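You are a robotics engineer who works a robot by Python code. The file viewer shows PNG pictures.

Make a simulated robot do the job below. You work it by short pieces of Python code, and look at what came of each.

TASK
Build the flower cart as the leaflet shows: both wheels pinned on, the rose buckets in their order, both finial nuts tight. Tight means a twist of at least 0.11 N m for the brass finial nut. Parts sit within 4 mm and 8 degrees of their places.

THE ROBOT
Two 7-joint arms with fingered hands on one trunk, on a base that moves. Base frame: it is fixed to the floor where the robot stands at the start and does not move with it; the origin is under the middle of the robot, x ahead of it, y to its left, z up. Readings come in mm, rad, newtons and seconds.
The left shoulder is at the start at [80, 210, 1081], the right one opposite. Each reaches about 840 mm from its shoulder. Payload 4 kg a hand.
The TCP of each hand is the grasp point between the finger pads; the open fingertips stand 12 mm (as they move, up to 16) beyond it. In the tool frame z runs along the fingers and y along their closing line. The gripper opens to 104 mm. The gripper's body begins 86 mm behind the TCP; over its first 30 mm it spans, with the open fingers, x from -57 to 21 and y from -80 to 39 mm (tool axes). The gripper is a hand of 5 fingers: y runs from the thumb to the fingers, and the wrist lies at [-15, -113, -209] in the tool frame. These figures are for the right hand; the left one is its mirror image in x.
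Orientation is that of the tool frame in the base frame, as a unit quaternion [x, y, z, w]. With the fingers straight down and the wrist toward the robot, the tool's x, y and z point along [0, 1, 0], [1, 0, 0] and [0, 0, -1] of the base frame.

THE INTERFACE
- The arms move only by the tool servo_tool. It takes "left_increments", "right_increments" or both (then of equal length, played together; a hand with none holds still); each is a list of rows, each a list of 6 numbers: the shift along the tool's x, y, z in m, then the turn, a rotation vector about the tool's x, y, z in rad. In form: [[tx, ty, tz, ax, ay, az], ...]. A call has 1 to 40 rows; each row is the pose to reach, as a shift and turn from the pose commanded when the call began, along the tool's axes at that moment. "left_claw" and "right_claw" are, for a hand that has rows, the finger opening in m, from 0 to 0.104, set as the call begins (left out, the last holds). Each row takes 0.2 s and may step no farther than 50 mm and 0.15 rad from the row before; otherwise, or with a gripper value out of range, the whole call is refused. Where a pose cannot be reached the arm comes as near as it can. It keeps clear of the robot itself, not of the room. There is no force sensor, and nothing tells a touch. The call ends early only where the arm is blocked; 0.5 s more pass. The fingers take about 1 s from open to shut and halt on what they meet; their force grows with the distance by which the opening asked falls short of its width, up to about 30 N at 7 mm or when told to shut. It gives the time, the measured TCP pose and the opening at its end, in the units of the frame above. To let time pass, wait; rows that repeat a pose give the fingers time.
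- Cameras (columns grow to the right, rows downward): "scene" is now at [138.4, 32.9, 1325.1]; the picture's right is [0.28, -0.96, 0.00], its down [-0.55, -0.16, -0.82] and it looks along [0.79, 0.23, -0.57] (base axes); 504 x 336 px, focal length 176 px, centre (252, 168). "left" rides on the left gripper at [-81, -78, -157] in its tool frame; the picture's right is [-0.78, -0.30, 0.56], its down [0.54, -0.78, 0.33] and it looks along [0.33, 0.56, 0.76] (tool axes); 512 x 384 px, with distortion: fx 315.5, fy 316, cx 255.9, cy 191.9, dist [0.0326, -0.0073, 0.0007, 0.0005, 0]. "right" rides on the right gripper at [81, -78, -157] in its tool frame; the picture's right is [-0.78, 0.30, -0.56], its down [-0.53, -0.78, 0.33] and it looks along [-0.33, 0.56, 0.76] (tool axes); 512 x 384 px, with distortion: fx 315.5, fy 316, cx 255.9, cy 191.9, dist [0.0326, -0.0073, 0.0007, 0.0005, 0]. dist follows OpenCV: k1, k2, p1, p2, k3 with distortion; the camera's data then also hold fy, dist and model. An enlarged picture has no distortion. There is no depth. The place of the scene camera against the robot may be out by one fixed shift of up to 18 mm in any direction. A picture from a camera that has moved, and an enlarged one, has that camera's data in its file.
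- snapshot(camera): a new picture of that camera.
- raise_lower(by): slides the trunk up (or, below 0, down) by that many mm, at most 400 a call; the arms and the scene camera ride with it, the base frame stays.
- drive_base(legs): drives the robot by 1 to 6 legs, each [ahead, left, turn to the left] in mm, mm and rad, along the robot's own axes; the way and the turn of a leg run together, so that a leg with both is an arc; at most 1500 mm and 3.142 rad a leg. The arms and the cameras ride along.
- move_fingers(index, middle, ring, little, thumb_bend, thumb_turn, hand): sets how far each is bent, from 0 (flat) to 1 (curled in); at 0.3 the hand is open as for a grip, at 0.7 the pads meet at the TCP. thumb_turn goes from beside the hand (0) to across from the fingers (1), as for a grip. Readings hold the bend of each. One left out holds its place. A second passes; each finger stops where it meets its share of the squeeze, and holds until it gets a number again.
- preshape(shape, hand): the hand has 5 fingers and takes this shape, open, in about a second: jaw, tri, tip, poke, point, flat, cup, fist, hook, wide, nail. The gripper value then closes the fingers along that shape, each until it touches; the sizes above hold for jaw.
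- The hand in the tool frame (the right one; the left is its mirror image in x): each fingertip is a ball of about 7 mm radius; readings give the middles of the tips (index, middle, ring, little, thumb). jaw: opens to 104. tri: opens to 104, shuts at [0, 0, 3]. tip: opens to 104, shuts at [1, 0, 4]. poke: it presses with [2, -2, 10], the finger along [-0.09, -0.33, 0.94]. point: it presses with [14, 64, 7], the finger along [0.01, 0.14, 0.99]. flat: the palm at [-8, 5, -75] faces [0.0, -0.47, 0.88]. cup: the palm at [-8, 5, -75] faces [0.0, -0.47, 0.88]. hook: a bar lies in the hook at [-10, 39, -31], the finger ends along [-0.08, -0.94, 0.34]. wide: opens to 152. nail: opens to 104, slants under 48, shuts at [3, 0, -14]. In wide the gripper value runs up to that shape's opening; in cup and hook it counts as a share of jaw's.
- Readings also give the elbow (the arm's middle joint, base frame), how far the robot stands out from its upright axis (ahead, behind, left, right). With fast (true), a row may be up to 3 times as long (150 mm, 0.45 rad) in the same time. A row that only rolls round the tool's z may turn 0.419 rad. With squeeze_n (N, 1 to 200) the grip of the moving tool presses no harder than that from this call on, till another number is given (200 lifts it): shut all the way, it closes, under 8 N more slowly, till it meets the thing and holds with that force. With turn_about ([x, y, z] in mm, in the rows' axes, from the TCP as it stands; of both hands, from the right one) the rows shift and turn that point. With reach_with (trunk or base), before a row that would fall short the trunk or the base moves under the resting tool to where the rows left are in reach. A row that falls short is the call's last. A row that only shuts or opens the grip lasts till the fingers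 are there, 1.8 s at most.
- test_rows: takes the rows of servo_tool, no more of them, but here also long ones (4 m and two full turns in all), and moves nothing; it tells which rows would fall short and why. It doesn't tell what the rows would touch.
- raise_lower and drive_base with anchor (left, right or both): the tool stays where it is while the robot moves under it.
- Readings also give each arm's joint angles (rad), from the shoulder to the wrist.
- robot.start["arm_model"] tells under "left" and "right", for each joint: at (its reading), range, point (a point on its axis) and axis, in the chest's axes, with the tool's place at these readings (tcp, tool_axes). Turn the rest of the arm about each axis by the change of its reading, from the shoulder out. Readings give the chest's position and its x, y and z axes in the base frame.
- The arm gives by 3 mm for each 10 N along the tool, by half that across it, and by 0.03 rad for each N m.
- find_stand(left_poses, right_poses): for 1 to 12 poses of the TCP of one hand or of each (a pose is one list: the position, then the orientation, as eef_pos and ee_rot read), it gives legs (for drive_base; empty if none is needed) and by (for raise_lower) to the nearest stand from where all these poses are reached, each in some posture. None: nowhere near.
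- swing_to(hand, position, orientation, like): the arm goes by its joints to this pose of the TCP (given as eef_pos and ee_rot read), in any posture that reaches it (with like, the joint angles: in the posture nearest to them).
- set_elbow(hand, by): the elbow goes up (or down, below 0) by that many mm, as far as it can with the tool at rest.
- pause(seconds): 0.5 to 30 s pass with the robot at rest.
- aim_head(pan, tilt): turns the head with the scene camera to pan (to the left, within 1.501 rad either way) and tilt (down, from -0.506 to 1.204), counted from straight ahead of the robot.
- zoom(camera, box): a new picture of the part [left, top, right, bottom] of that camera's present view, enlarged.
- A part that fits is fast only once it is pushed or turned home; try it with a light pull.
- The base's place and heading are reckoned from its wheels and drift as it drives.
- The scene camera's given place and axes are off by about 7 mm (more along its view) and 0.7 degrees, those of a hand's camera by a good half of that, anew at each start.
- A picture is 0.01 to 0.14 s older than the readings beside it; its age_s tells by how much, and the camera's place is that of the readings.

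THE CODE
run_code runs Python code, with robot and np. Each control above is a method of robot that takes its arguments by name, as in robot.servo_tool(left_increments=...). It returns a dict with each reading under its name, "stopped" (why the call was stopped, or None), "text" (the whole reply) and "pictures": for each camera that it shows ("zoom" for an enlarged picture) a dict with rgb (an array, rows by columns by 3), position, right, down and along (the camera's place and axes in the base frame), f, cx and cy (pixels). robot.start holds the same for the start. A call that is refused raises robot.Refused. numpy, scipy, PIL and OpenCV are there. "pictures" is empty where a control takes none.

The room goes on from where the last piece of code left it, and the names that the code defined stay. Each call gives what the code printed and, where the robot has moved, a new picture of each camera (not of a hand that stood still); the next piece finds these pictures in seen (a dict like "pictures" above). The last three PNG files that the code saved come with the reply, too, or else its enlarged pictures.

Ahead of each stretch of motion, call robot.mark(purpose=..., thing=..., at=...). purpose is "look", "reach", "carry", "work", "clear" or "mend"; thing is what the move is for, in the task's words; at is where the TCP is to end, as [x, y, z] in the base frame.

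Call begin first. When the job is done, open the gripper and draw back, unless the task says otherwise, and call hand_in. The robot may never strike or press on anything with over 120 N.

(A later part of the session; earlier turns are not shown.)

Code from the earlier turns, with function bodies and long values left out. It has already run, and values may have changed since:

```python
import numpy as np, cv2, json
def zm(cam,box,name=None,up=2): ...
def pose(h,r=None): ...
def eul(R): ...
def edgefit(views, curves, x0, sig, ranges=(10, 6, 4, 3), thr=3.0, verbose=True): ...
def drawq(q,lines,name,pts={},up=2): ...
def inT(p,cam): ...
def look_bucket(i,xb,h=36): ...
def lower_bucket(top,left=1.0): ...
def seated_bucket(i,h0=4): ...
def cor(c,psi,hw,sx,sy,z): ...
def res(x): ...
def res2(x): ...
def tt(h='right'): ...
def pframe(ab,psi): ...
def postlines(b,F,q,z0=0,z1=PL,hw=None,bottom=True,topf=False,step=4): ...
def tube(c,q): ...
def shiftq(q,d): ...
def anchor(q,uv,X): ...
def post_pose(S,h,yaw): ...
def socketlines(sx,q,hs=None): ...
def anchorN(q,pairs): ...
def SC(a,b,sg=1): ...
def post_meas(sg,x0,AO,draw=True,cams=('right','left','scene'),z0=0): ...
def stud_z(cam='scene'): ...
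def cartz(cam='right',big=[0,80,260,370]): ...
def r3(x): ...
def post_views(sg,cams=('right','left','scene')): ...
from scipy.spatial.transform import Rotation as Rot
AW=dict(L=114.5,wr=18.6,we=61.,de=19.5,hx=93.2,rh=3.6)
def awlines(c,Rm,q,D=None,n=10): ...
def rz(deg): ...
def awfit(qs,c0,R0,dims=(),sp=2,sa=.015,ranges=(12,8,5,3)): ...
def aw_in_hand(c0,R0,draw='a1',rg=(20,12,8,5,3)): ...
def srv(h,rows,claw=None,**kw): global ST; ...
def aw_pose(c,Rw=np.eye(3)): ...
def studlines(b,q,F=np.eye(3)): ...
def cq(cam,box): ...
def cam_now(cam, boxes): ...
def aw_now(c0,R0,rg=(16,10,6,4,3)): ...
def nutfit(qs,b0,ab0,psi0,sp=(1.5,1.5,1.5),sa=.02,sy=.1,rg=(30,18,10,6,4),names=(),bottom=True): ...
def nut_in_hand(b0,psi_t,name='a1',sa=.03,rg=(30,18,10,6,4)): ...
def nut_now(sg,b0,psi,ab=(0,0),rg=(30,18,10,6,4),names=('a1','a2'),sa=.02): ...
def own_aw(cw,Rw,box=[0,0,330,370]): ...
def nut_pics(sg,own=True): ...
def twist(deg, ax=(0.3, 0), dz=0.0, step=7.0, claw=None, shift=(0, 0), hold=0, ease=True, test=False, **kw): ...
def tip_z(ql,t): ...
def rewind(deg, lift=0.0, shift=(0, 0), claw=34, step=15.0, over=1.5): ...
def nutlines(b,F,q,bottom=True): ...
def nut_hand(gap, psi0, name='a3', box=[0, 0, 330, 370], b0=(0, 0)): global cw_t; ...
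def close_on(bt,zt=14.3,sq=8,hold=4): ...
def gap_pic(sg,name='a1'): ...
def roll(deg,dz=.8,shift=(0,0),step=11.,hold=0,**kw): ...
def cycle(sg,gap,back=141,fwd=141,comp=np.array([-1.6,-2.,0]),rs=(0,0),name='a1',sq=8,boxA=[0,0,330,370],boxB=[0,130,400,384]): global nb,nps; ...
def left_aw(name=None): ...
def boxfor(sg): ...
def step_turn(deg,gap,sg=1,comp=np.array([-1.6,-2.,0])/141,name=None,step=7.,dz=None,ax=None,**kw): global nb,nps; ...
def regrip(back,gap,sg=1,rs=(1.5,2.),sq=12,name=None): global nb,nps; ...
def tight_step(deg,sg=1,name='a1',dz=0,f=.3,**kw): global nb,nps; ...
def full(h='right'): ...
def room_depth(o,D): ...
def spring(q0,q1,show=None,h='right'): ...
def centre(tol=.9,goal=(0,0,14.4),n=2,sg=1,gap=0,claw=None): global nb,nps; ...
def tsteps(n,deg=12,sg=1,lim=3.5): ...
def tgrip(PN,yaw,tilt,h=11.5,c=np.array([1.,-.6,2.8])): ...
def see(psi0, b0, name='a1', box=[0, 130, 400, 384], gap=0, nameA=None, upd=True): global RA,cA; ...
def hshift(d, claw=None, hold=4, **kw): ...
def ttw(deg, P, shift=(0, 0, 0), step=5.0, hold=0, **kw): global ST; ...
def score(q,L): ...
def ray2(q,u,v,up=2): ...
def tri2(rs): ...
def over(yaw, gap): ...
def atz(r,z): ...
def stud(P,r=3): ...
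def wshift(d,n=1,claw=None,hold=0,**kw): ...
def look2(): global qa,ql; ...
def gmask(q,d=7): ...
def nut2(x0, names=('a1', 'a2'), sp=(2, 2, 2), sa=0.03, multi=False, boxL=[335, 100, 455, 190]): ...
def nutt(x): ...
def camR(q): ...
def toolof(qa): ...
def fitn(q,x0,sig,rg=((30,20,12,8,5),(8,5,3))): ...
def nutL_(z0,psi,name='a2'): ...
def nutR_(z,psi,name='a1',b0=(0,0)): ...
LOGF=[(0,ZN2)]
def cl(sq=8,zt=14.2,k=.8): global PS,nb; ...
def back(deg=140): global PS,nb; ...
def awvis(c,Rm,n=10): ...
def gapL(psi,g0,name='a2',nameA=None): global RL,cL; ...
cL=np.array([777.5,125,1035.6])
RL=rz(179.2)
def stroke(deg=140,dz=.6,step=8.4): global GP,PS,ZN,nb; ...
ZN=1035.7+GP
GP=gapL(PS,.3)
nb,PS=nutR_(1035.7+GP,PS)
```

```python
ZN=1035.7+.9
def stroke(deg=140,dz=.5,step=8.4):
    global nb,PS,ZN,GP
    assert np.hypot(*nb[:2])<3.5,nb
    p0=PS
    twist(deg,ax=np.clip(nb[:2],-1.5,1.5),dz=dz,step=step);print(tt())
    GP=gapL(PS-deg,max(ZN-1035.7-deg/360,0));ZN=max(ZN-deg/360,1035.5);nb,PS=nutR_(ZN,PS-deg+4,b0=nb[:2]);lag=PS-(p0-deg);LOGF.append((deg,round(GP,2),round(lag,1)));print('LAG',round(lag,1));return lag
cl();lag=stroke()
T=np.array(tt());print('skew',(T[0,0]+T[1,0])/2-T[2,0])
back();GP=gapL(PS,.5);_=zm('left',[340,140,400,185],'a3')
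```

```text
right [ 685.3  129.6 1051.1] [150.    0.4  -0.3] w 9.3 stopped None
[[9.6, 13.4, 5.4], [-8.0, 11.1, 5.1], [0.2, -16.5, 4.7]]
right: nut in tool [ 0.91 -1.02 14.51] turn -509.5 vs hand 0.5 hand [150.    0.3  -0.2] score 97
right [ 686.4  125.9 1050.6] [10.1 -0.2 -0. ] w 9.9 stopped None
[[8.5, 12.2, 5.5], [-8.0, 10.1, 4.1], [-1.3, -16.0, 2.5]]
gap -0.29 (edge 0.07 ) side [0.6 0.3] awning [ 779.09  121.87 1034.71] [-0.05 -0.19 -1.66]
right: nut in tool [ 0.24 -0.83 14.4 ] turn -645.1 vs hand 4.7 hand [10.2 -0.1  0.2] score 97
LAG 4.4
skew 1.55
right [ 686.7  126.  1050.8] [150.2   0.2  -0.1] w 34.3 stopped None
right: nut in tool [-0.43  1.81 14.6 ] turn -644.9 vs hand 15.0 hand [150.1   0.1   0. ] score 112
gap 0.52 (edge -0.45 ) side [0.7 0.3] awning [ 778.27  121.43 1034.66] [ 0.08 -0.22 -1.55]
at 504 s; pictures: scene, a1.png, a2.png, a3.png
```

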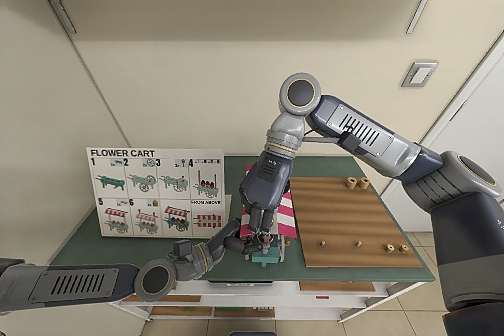

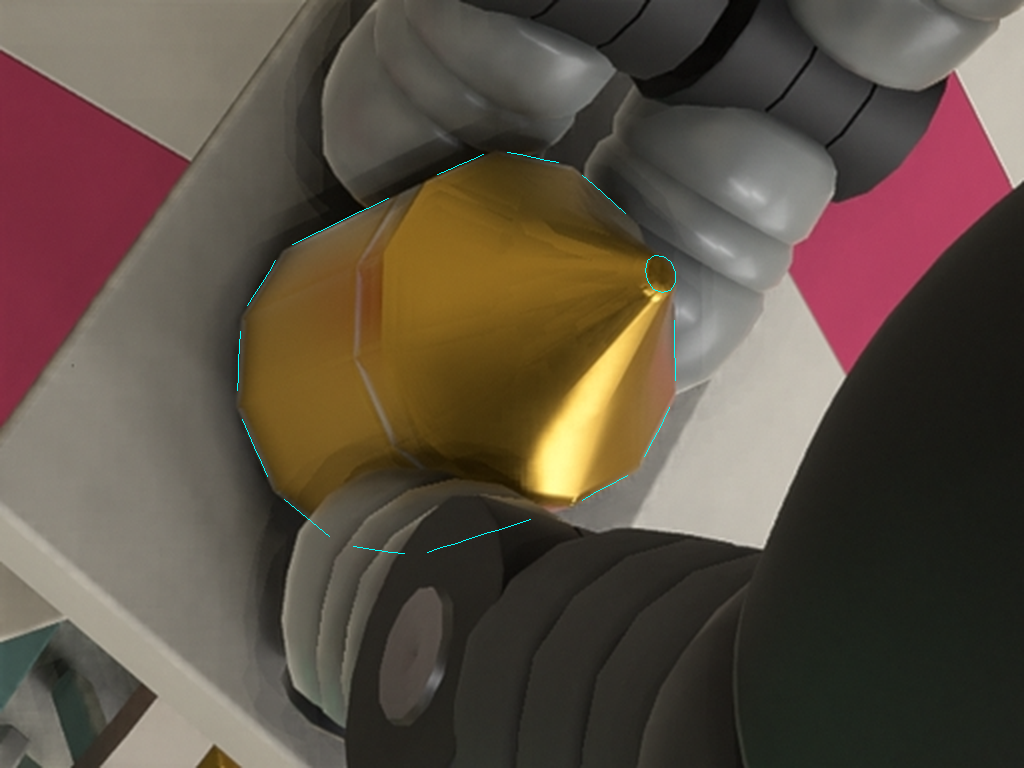

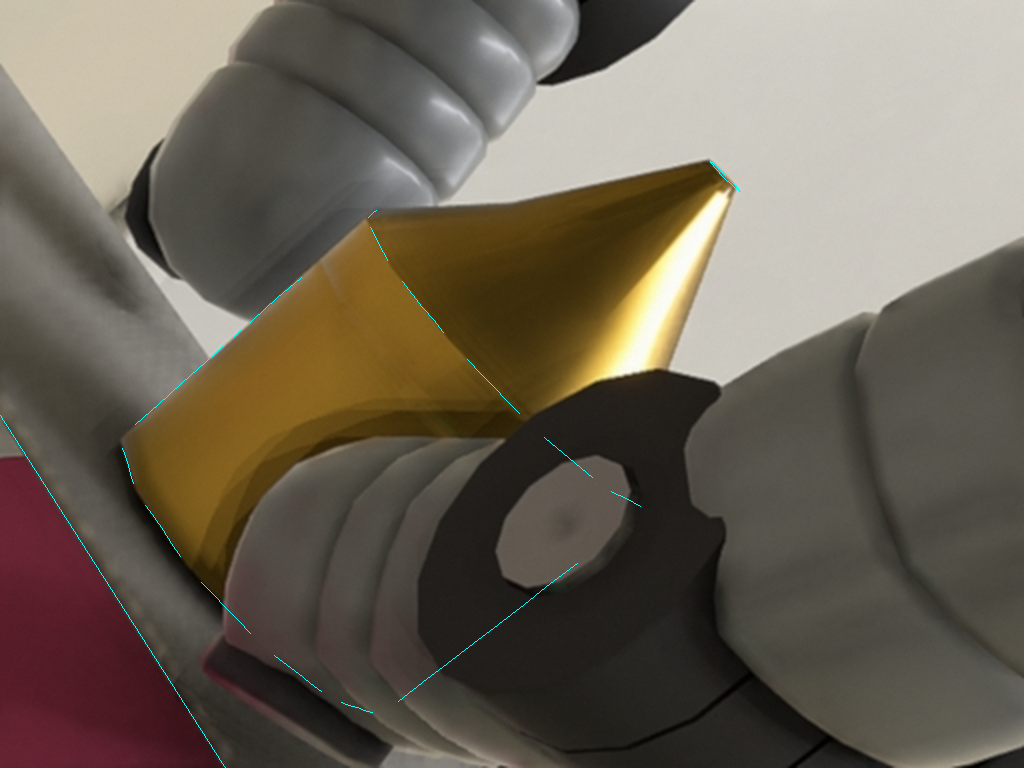

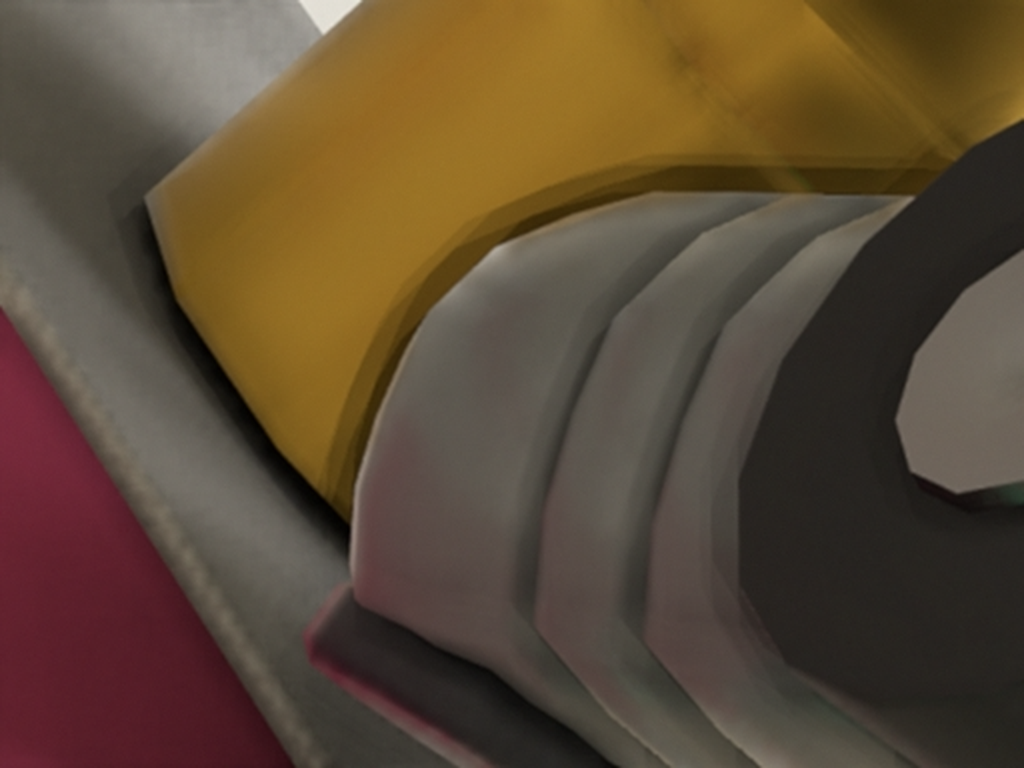

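```python
ZN=1035.7+.5
def skew():
    T=np.array(tt());return round((T[0,0]+T[1,0])/2-T[2,0],1)
cl();lag=stroke(70,dz=.2);print('skew',skew())
if abs(lag)<9 and skew()<3.5:
    lag=stroke(70,dz=.2);print('skew',skew())
```

```text
right [ 685.6  126.7 1051.1] [150.    0.2  -0.1] w 12.9 stopped None
[[8.7, 14.1, 3.6], [-9.4, 14.7, 3.6], [0.1, -15.1, 3.2]]
right: nut in tool [-1.08  1.16 14.9 ] turn -645.5 vs hand 14.6 hand [149.9   0.1   0. ] score 93
right [ 684.1  126.2 1049. ] [80.2 -0.2 -0.4] w 12.8 stopped None
[[8.9, 12.9, 3.8], [-8.4, 12.5, 2.5], [-0.8, -14.4, 3.0]]
gap -0.19 (edge 0.29 ) side [-0.5 -0.2] awning [ 778.31  122.56 1034.76] [ 0.05 -0.14 -2.  ]
right: nut in tool [-1.06  1.18 13.02] turn -708.2 vs hand 21.6 hand [80.2 -0.3 -0.1] score 82
LAG 7.2
skew 1.0
right [ 683.1  129.6 1050.7] [10.1 -0.3  0.3] w 12.2 stopped None
[[8.9, 12.9, 3.8], [-8.3, 13.2, 4.1], [0.2, -14.0, 3.5]]
gap -0.06 (edge -0.01 ) side [0.3 0.2] awning [ 778.71  123.96 1035.5 ] [-0.45 -0.19 -2.  ]
right: nut in tool [-1.29  1.47 14.9 ] turn -778.2 vs hand 21.8 hand [10.  -0.3  0.6] score 91
LAG 0.0
skew 0.1
at 510 s; pictures: scene, right, a2.png, a1.png
```

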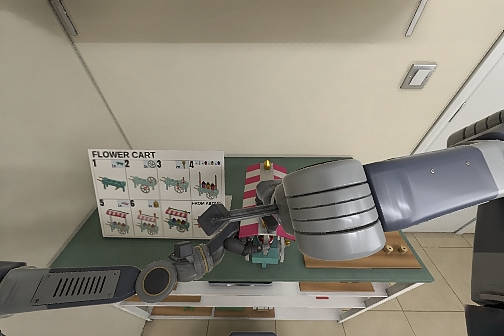

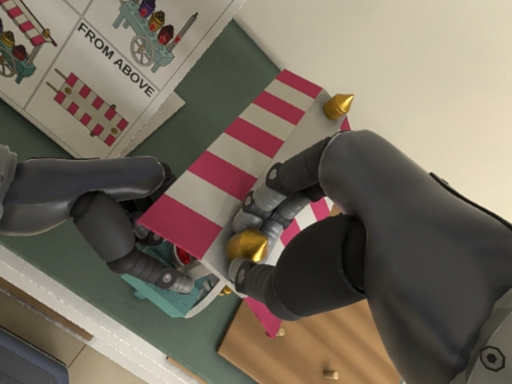

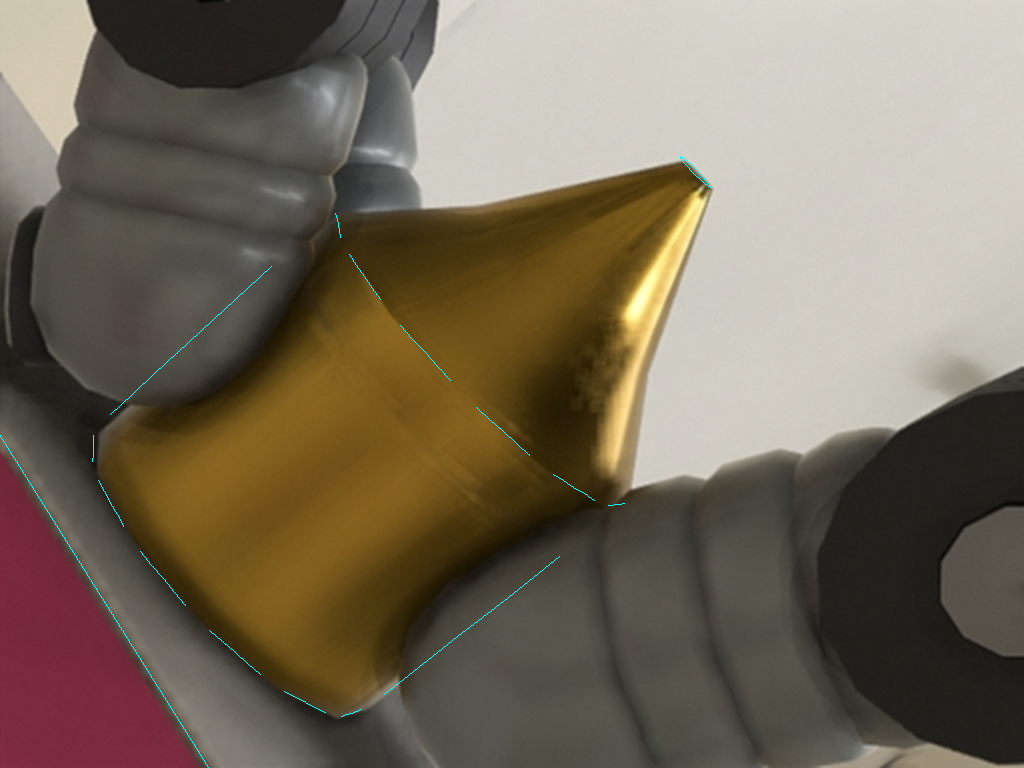

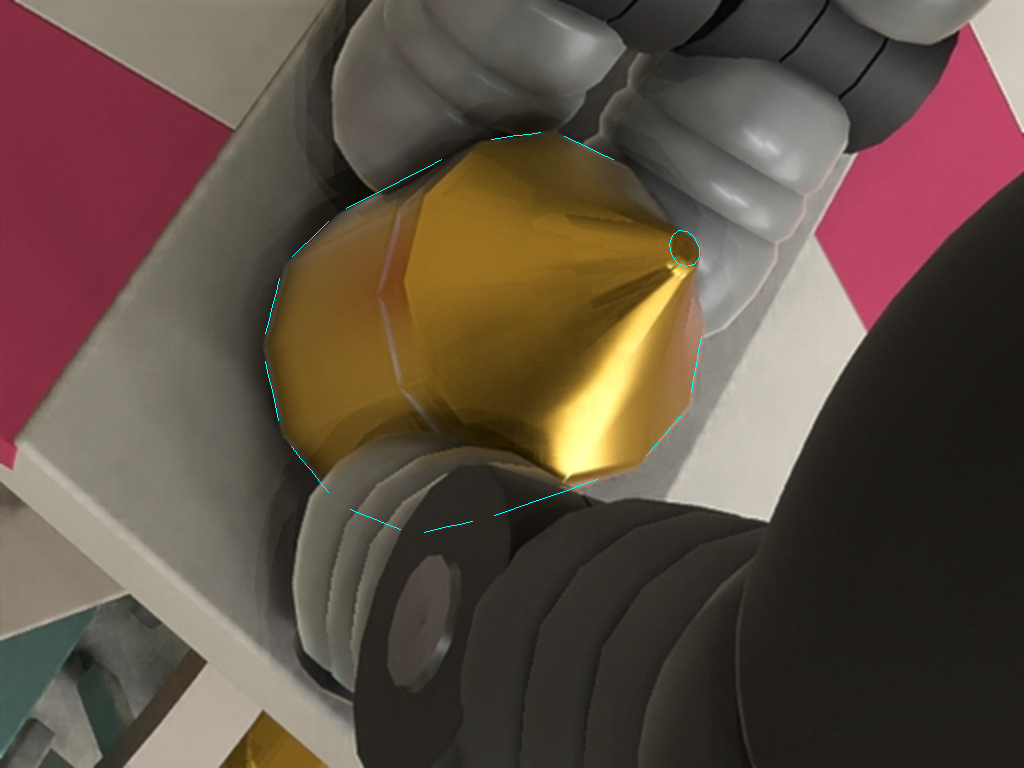

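```python
TL=[]
def tstep(deg=24,dz=0.,name='a1',step=8.):
    global nb,PS
    p0=PS;twist(deg,ax=np.clip(nb[:2],-1.5,1.5),dz=dz,step=step,ease=False)
    nb,PS=nutR_(ZN,PS-deg/2,name=name,b0=nb[:2]);adv=p0-PS;T=tt();TL.append((deg,round(adv,1),skew(),round(eul(pose('right')[1])[0],2),nb.round(1).tolist(),T));print('ADV',round(adv,1),'of',deg,'skew',skew(),T);return adv
back();GP=gapL(PS,.1);_=zm('left',[340,140,400,185],'a3');ZN=1035.7
cl();TL.append(('grip',PS,skew()))
for k in range(5):
    a=tstep(24,.05)
    if a<(11 if k==0 else 17):break
```

```text
right [ 683.4  130.2 1052.8] [150.3   0.4  -0.3] w 33.7 stopped None
right: nut in tool [-0.1  -1.89 16.98] turn -782.1 vs hand 27.6 hand [150.3   0.2  -0. ] score 104
gap -0.0 (edge -0.17 ) side [0.7 0.3] awning [ 777.95  120.98 1034.97] [ 0.1  -0.08 -1.74]
right [ 683.6  127.8 1049.7] [150.2   0.3  -0.3] w 10.9 stopped None
[[8.5, 11.5, 4.2], [-8.4, 12.0, 4.5], [-0.6, -17.3, 4.2]]
right: nut in tool [-0.86 -0.   14.  ] turn -781.3 vs hand 28.5 hand [150.2   0.2  -0.2] score 89
right [ 684.6  128.5 1049.8] [125.9   0.1  -0.6] w 9.8 stopped None
right: nut in tool [-1.27  0.6  14.09] turn -799.1 vs hand 4.8 hand [126.1   0.1  -0.4] score 91
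ADV 17.8 of 24 skew 1.0 [[8.5, 11.5, 4.2], [-8.4, 12.0, 4.5], [-1.0, -15.2, 3.2]]
right [ 682.5  128.6 1048.9] [102.1   0.2  -0.3] w 10.2 stopped None
right: nut in tool [-1.32 -0.09 13.22] turn -822.2 vs hand 5.7 hand [102.1   0.2  -0.2] score 86
ADV 23.1 of 24 skew 1.0 [[8.5, 11.5, 4.2], [-8.4, 12.0, 4.5], [-1.0, -15.2, 3.2]]
right [ 682.3  129.2 1048.9] [78.2  0.  -0.3] w 9.4 stopped None
right: nut in tool [-1.72 -0.12 13.23] turn -844.9 vs hand 7.2 hand [78.  -0.  -0.2] score 85
ADV 22.7 of 24 skew 2.2 [[9.4, 11.5, 4.1], [-9.5, 12.0, 3.8], [-2.2, -15.5, 3.0]]
right [ 683.   128.8 1048.7] [54.1 -0.2 -0.3] w 10.2 stopped None
right: nut in tool [-1.29 -0.37 13.03] turn -869.7 vs hand 6.2 hand [54.  -0.2 -0.1] score 89
ADV 24.9 of 24 skew 1.2 [[9.1, 12.2, 4.6], [-9.0, 10.9, 4.1], [-1.1, -15.6, 3.0]]
right [ 684.2  130.8 1049. ] [30.4 -0.3 -0.3] w 12.1 stopped None
right: nut in tool [-1.52 -0.29 13.32] turn -895.0 vs hand 4.9 hand [30.2 -0.4 -0. ] score 84
ADV 25.2 of 24 skew -0.4 [[8.5, 11.9, 3.9], [-9.2, 11.2, 2.8], [0.1, -14.4, 4.0]]
at 521 s; pictures: scene, right, a2.png, a3.png, a1.png
```

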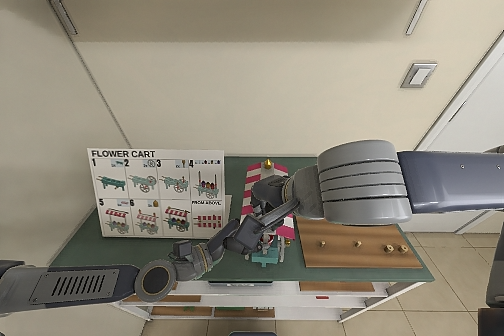

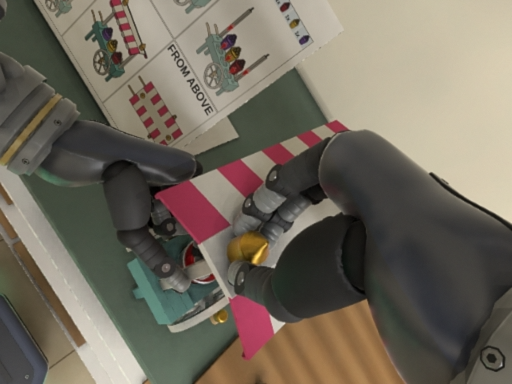

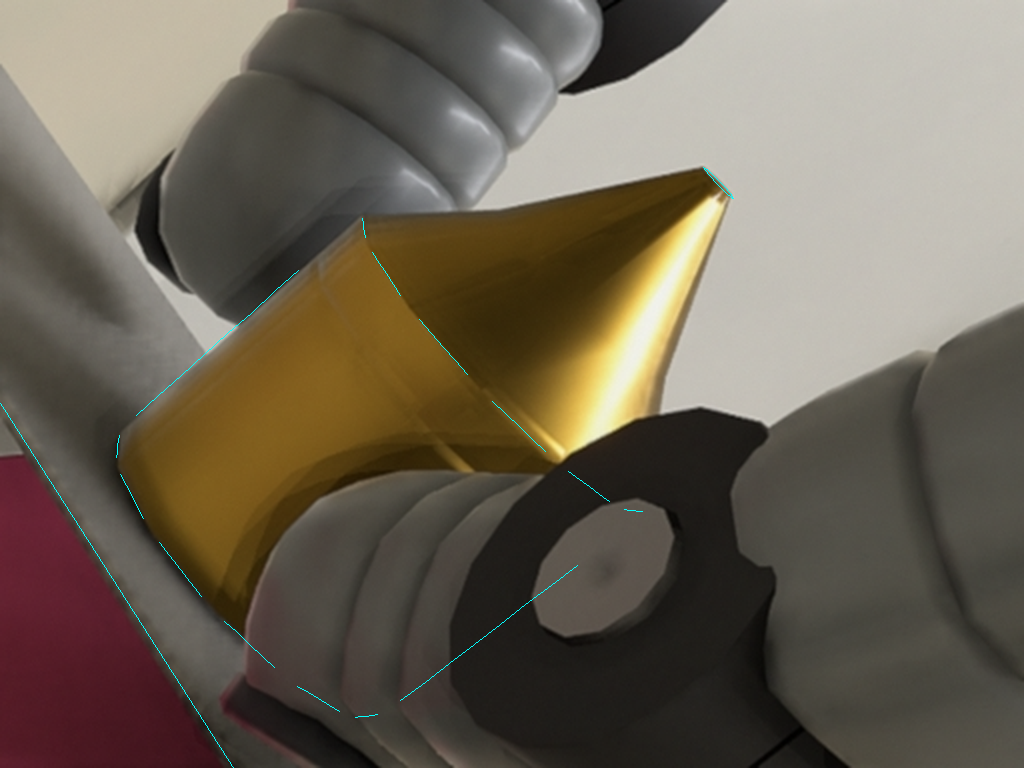

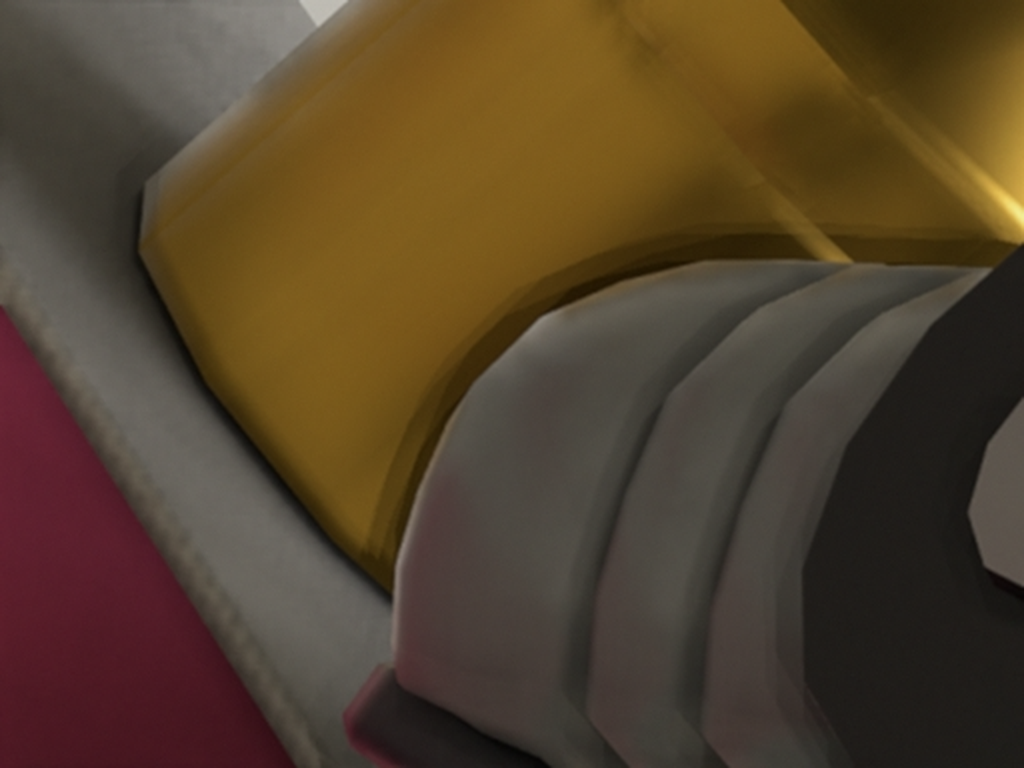

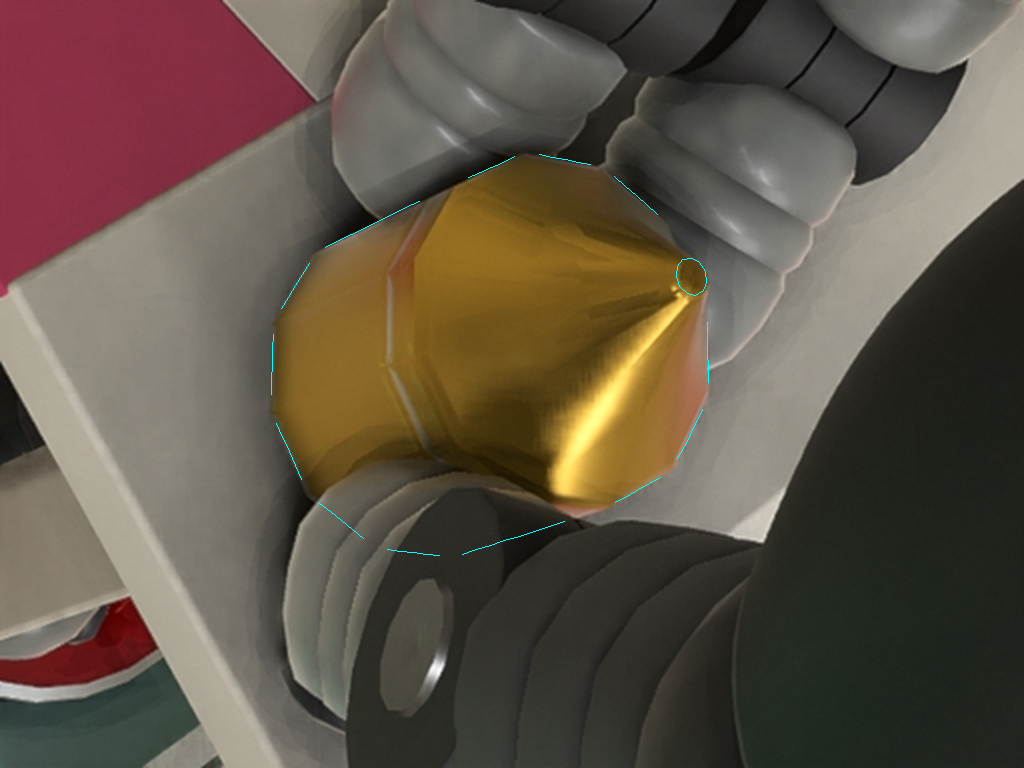

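```python
a=tstep(20,.05)
back();GP=gapL(PS,.0);_=zm('left',[340,140,400,185],'a3')
cl();TL.append(('grip',PS,skew()))
for k in range(5):
    a=tstep(24,.0)
    if a<(11 if k==0 else 17):break
```

```text
right [ 684.1  130.4 1048.9] [10.1 -0.2  0.3] w 12.2 stopped None
right: nut in tool [-1.44 -0.13 13.21] turn -913.5 vs hand 6.4 hand [10.1 -0.4  0.3] score 94
ADV 18.5 of 20 skew 0.5 [[8.5, 11.9, 3.9], [-9.2, 11.2, 2.8], [-0.8, -15.0, 3.7]]
right [ 684.1  130.9 1048.6] [150.2   0.2  -0.1] w 35.8 stopped None
right: nut in tool [ 2.15 -1.01 12.94] turn -910.7 vs hand 19.2 hand [150.1   0.2  -0. ] score 106
gap -0.15 (edge -0.13 ) side [0.2 0.1] awning [ 778.61  121.15 1035.39] [ 0.04 -0.17 -2.53]
right [ 684.9  128.9 1049.9] [150.1   0.4  -0.3] w 14.0 stopped None
[[8.4, 14.6, 4.1], [-8.3, 9.8, 3.7], [0.0, -17.7, 3.2]]
right: nut in tool [ 0.53 -0.42 14.21] turn -912.8 vs hand 17.1 hand [150.2   0.4  -0.1] score 97
right [ 684.4  128.3 1048.4] [125.9   0.2  -0.3] w 13.0 stopped None
right: nut in tool [ 0.6  -1.   12.72] turn -923.6 vs hand 0.4 hand [126.    0.1  -0. ] score 95
ADV 10.9 of 24 skew 1.0 [[9.2, 13.0, 4.0], [-9.0, 10.1, 4.2], [-0.9, -16.3, 2.7]]
at 529 s; pictures: scene, right, a2.png, a3.png, a1.png
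```

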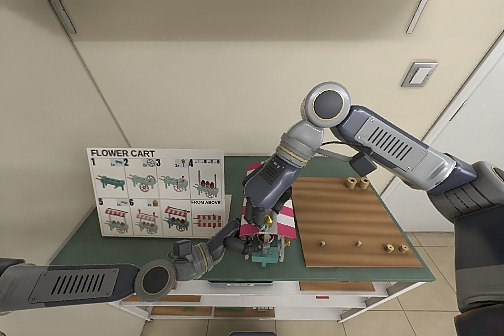

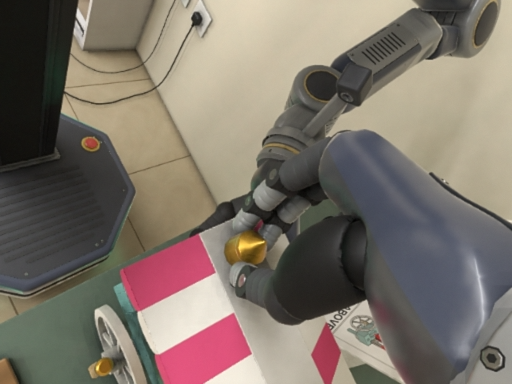

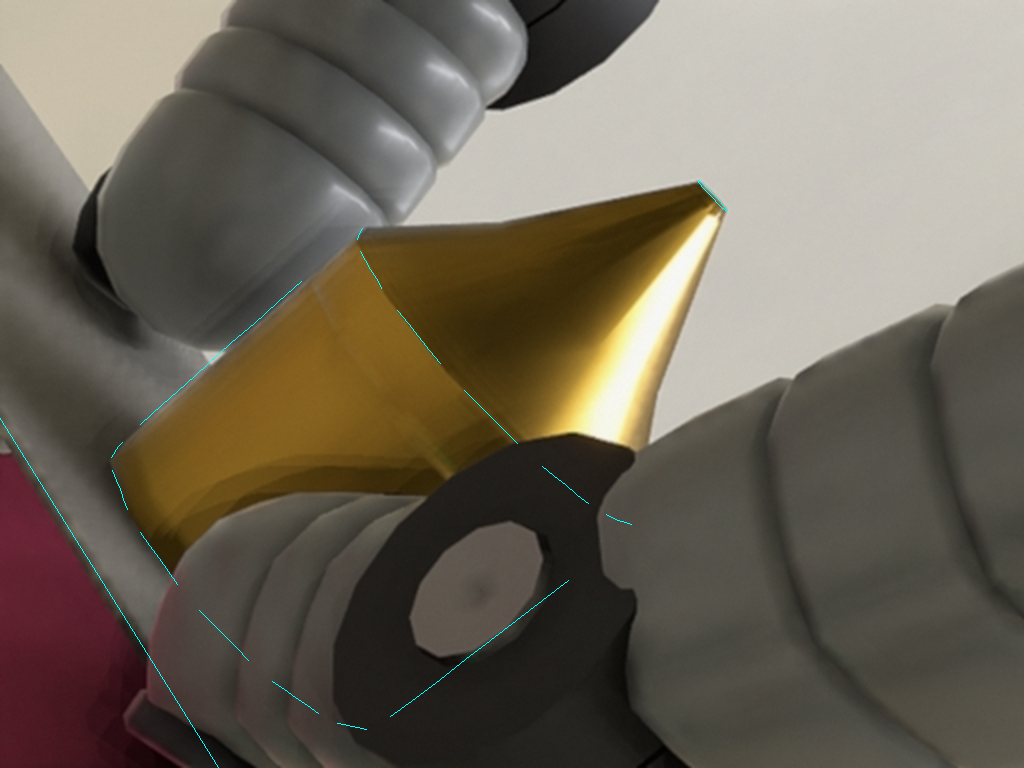

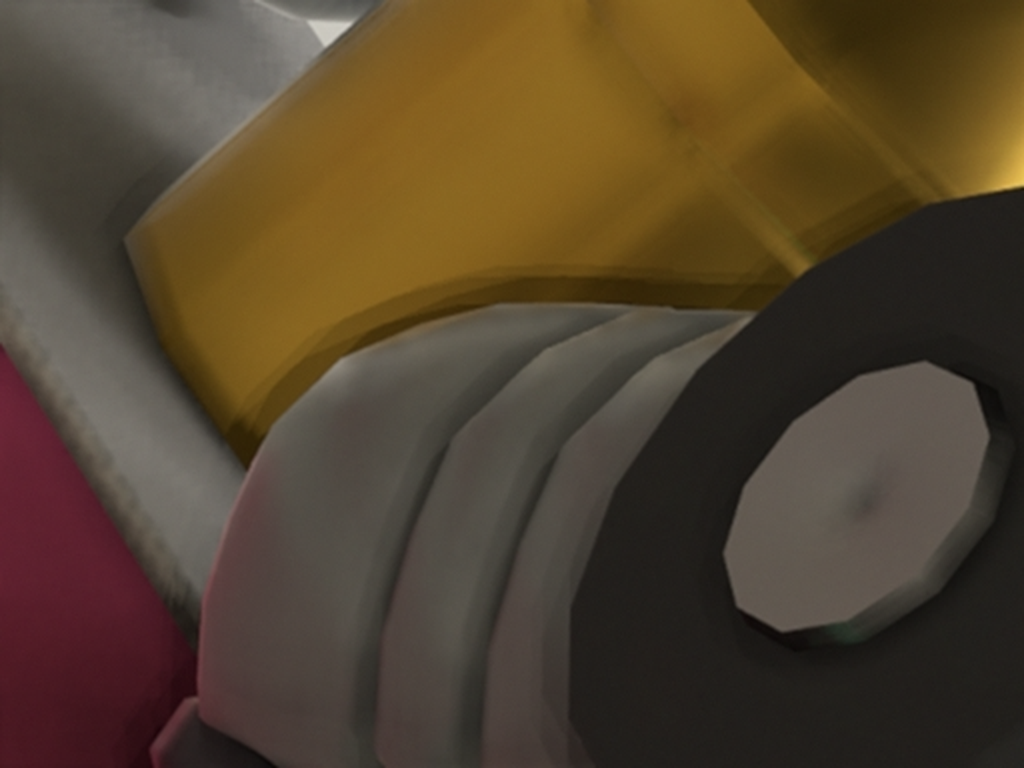

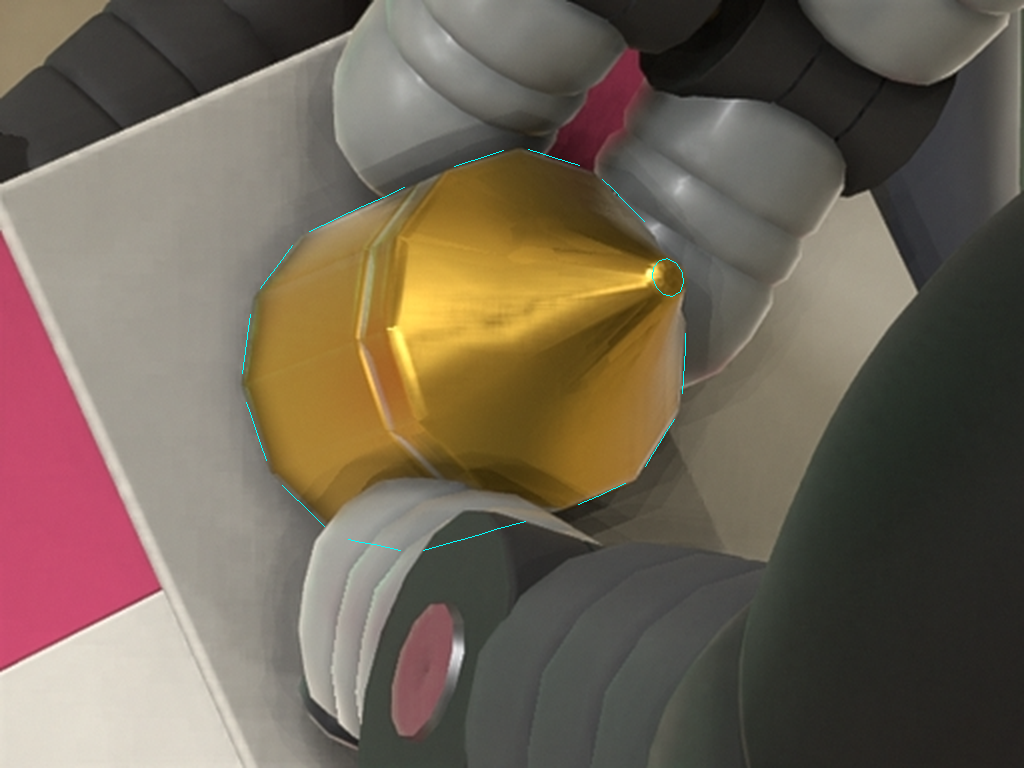

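```python
for k in range(2):
    a=tstep(16,.0,name='a%d'%(k+1))
    if a<4 or abs(nb[0])>3:break
GP=gapL(PS,0,name='a3')
```

```text
right [ 685.8  128.  1050.3] [110.2   0.1   0. ] w 11.4 stopped None
right: nut in tool [ 0.96 -0.56 14.59] turn -934.9 vs hand 4.9 hand [110.2   0.1   0.2] score 99
ADV 11.3 of 16 skew 1.0 [[9.2, 13.0, 4.0], [-9.0, 10.1, 4.2], [-0.9, -16.3, 2.7]]
right [ 685.4  128.2 1049.3] [94.1  0.  -0.1] w 11.3 stopped None
right: nut in tool [ 1.88 -1.04 13.62] turn -941.4 vs hand 14.3 hand [94.3 -0.1 -0.1] score 95
ADV 6.5 of 16 skew 1.9 [[8.2, 10.7, 3.8], [-7.9, 9.5, 3.7], [-1.8, -14.4, 3.5]]
gap -0.16 (edge 0.2 ) side [0.2 0.1] awning [ 777.89  120.17 1035.7 ] [ 0.24 -0.22 -3.35]
at 531 s; pictures: scene, right, a1.png, a2.png, a3.png
```

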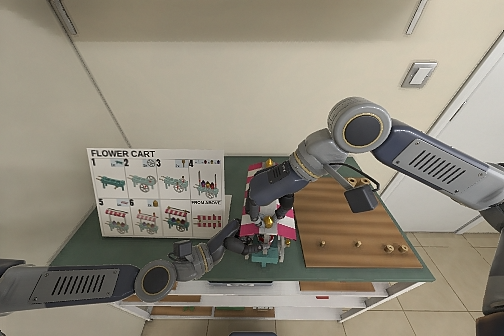

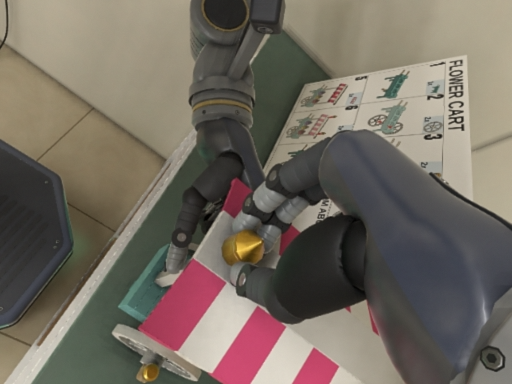

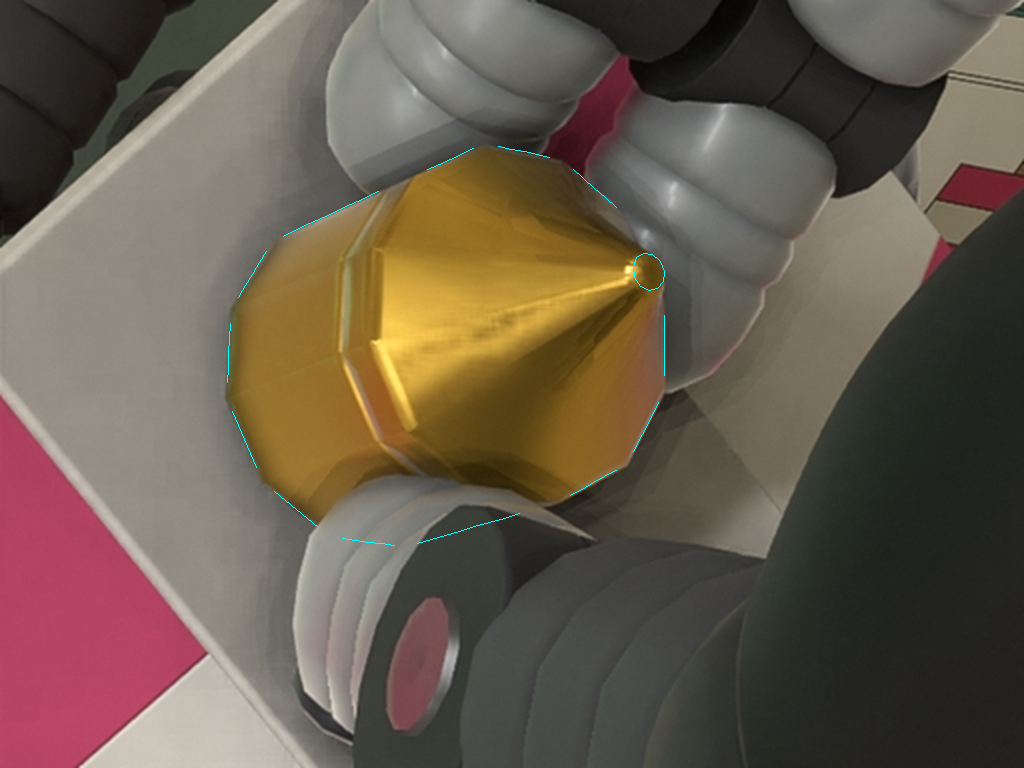

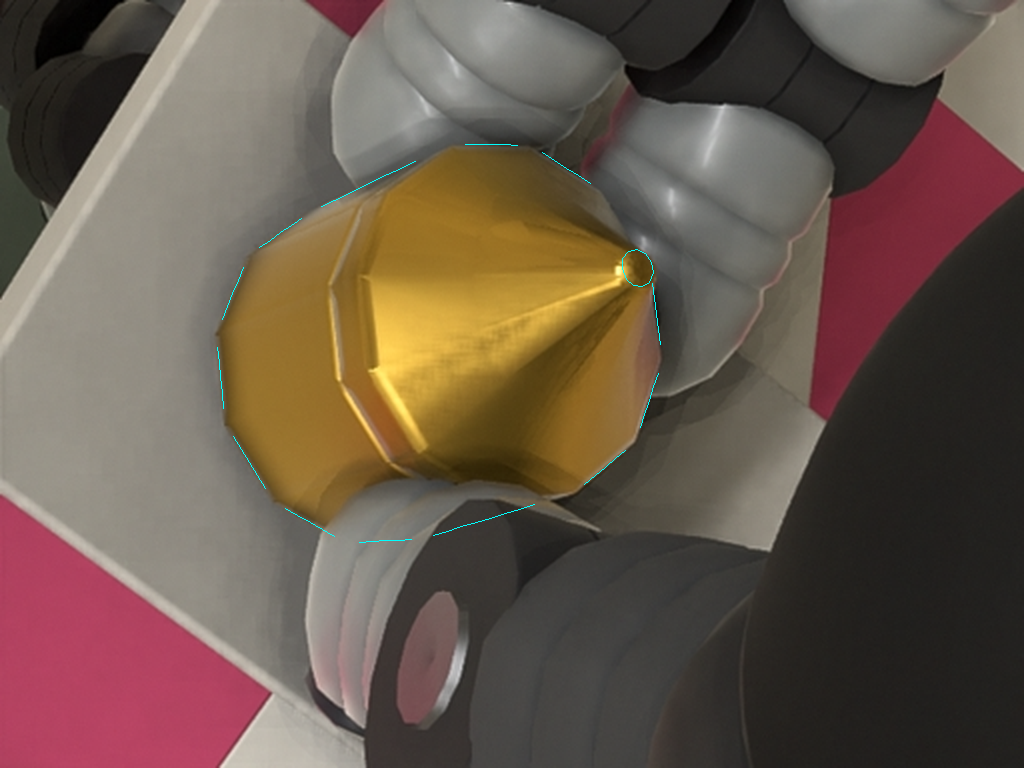

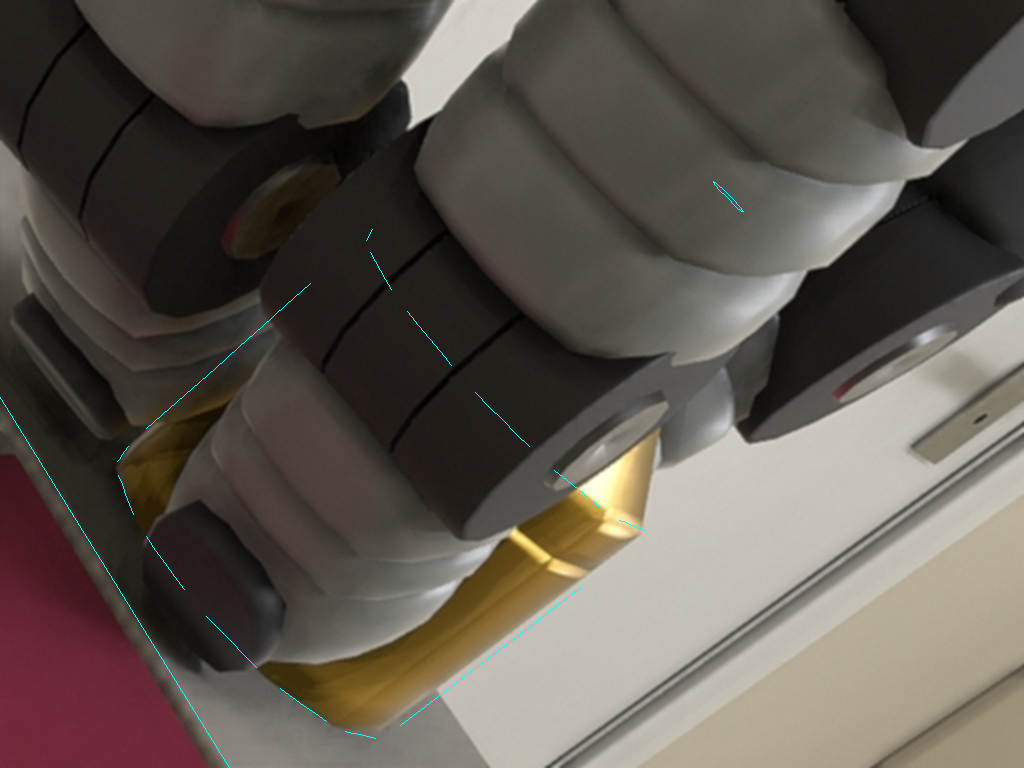

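```python
srv('right',[[.8,0,-.5,0,0,0]]*3,claw=0,squeeze_n=16);print(tt());nb,PS=nutR_(ZN,PS,name=None,b0=nb[:2]);TL.append(('sq16',PS,skew()))
for k in range(2):
    if abs(nb[0])>3:break
    a=tstep(16,.0,name='a%d'%(k+1))
    if a<3:break
GP=gapL(PS,0,name=None)
```

```text
right [ 684.7  127.7 1048.4] [94.1  0.1 -0.2] w 8.5 stopped None
[[9.1, 12.5, 3.8], [-9.2, 5.3, 2.8], [-0.9, -14.4, 3.0]]
right: nut in tool [ 3.19 -0.6  12.72] turn -941.7 vs hand 14.0 hand [94.3 -0.2 -0.2] score 79
gap -0.22 (edge 0.25 ) side [0.1 0. ] awning [ 775.76  121.57 1036.54] [-0.2  -0.94 -3.06]
at 532 s; pictures: scene, 1138_zoom.png, 1139_zoom.png, 1140_zoom.png
```

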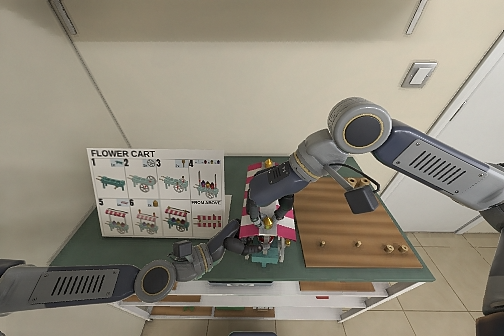

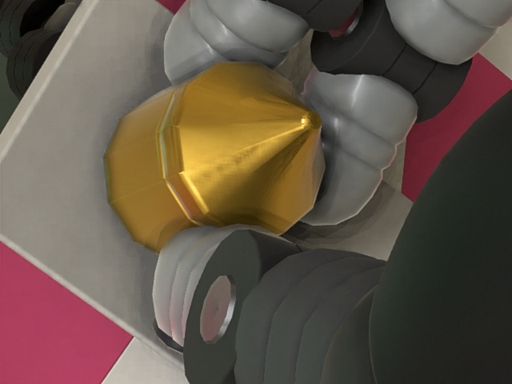

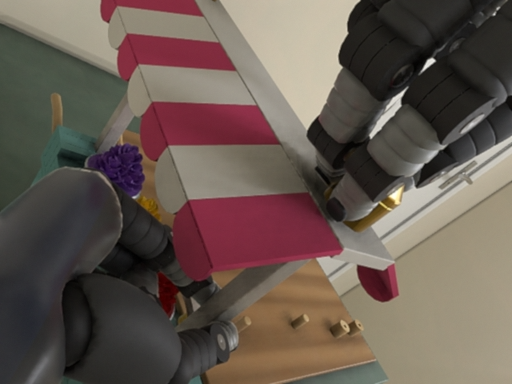

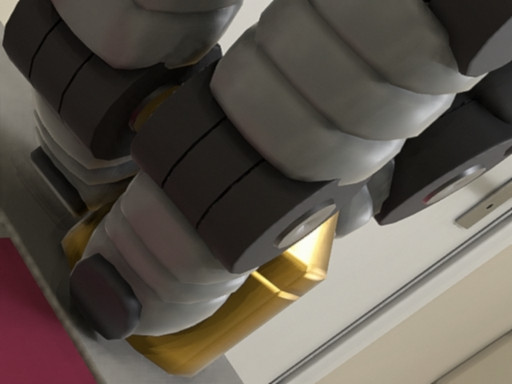

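```python
y=eul(pose('right')[1])[0];rewind(150-y,lift=1.2,shift=(.8,0),claw=35);nb,PS=nutR_(ZN,PS);GP=gapL(PS,0)
```

```text
right [ 682.6  127.2 1049.7] [150.1   0.4  -0.1] w 34.7 stopped None
right: nut in tool [-0.82 -0.54 16.21] turn -941.2 vs hand 18.8 hand [150.    0.2  -0. ] score 103
gap -0.17 (edge -0.22 ) side [0.1 0. ] awning [ 778.35  120.92 1035.4 ] [-0.01 -0.16 -2.63]
at 535 s; pictures: scene, right, a1.png, a2.png
```

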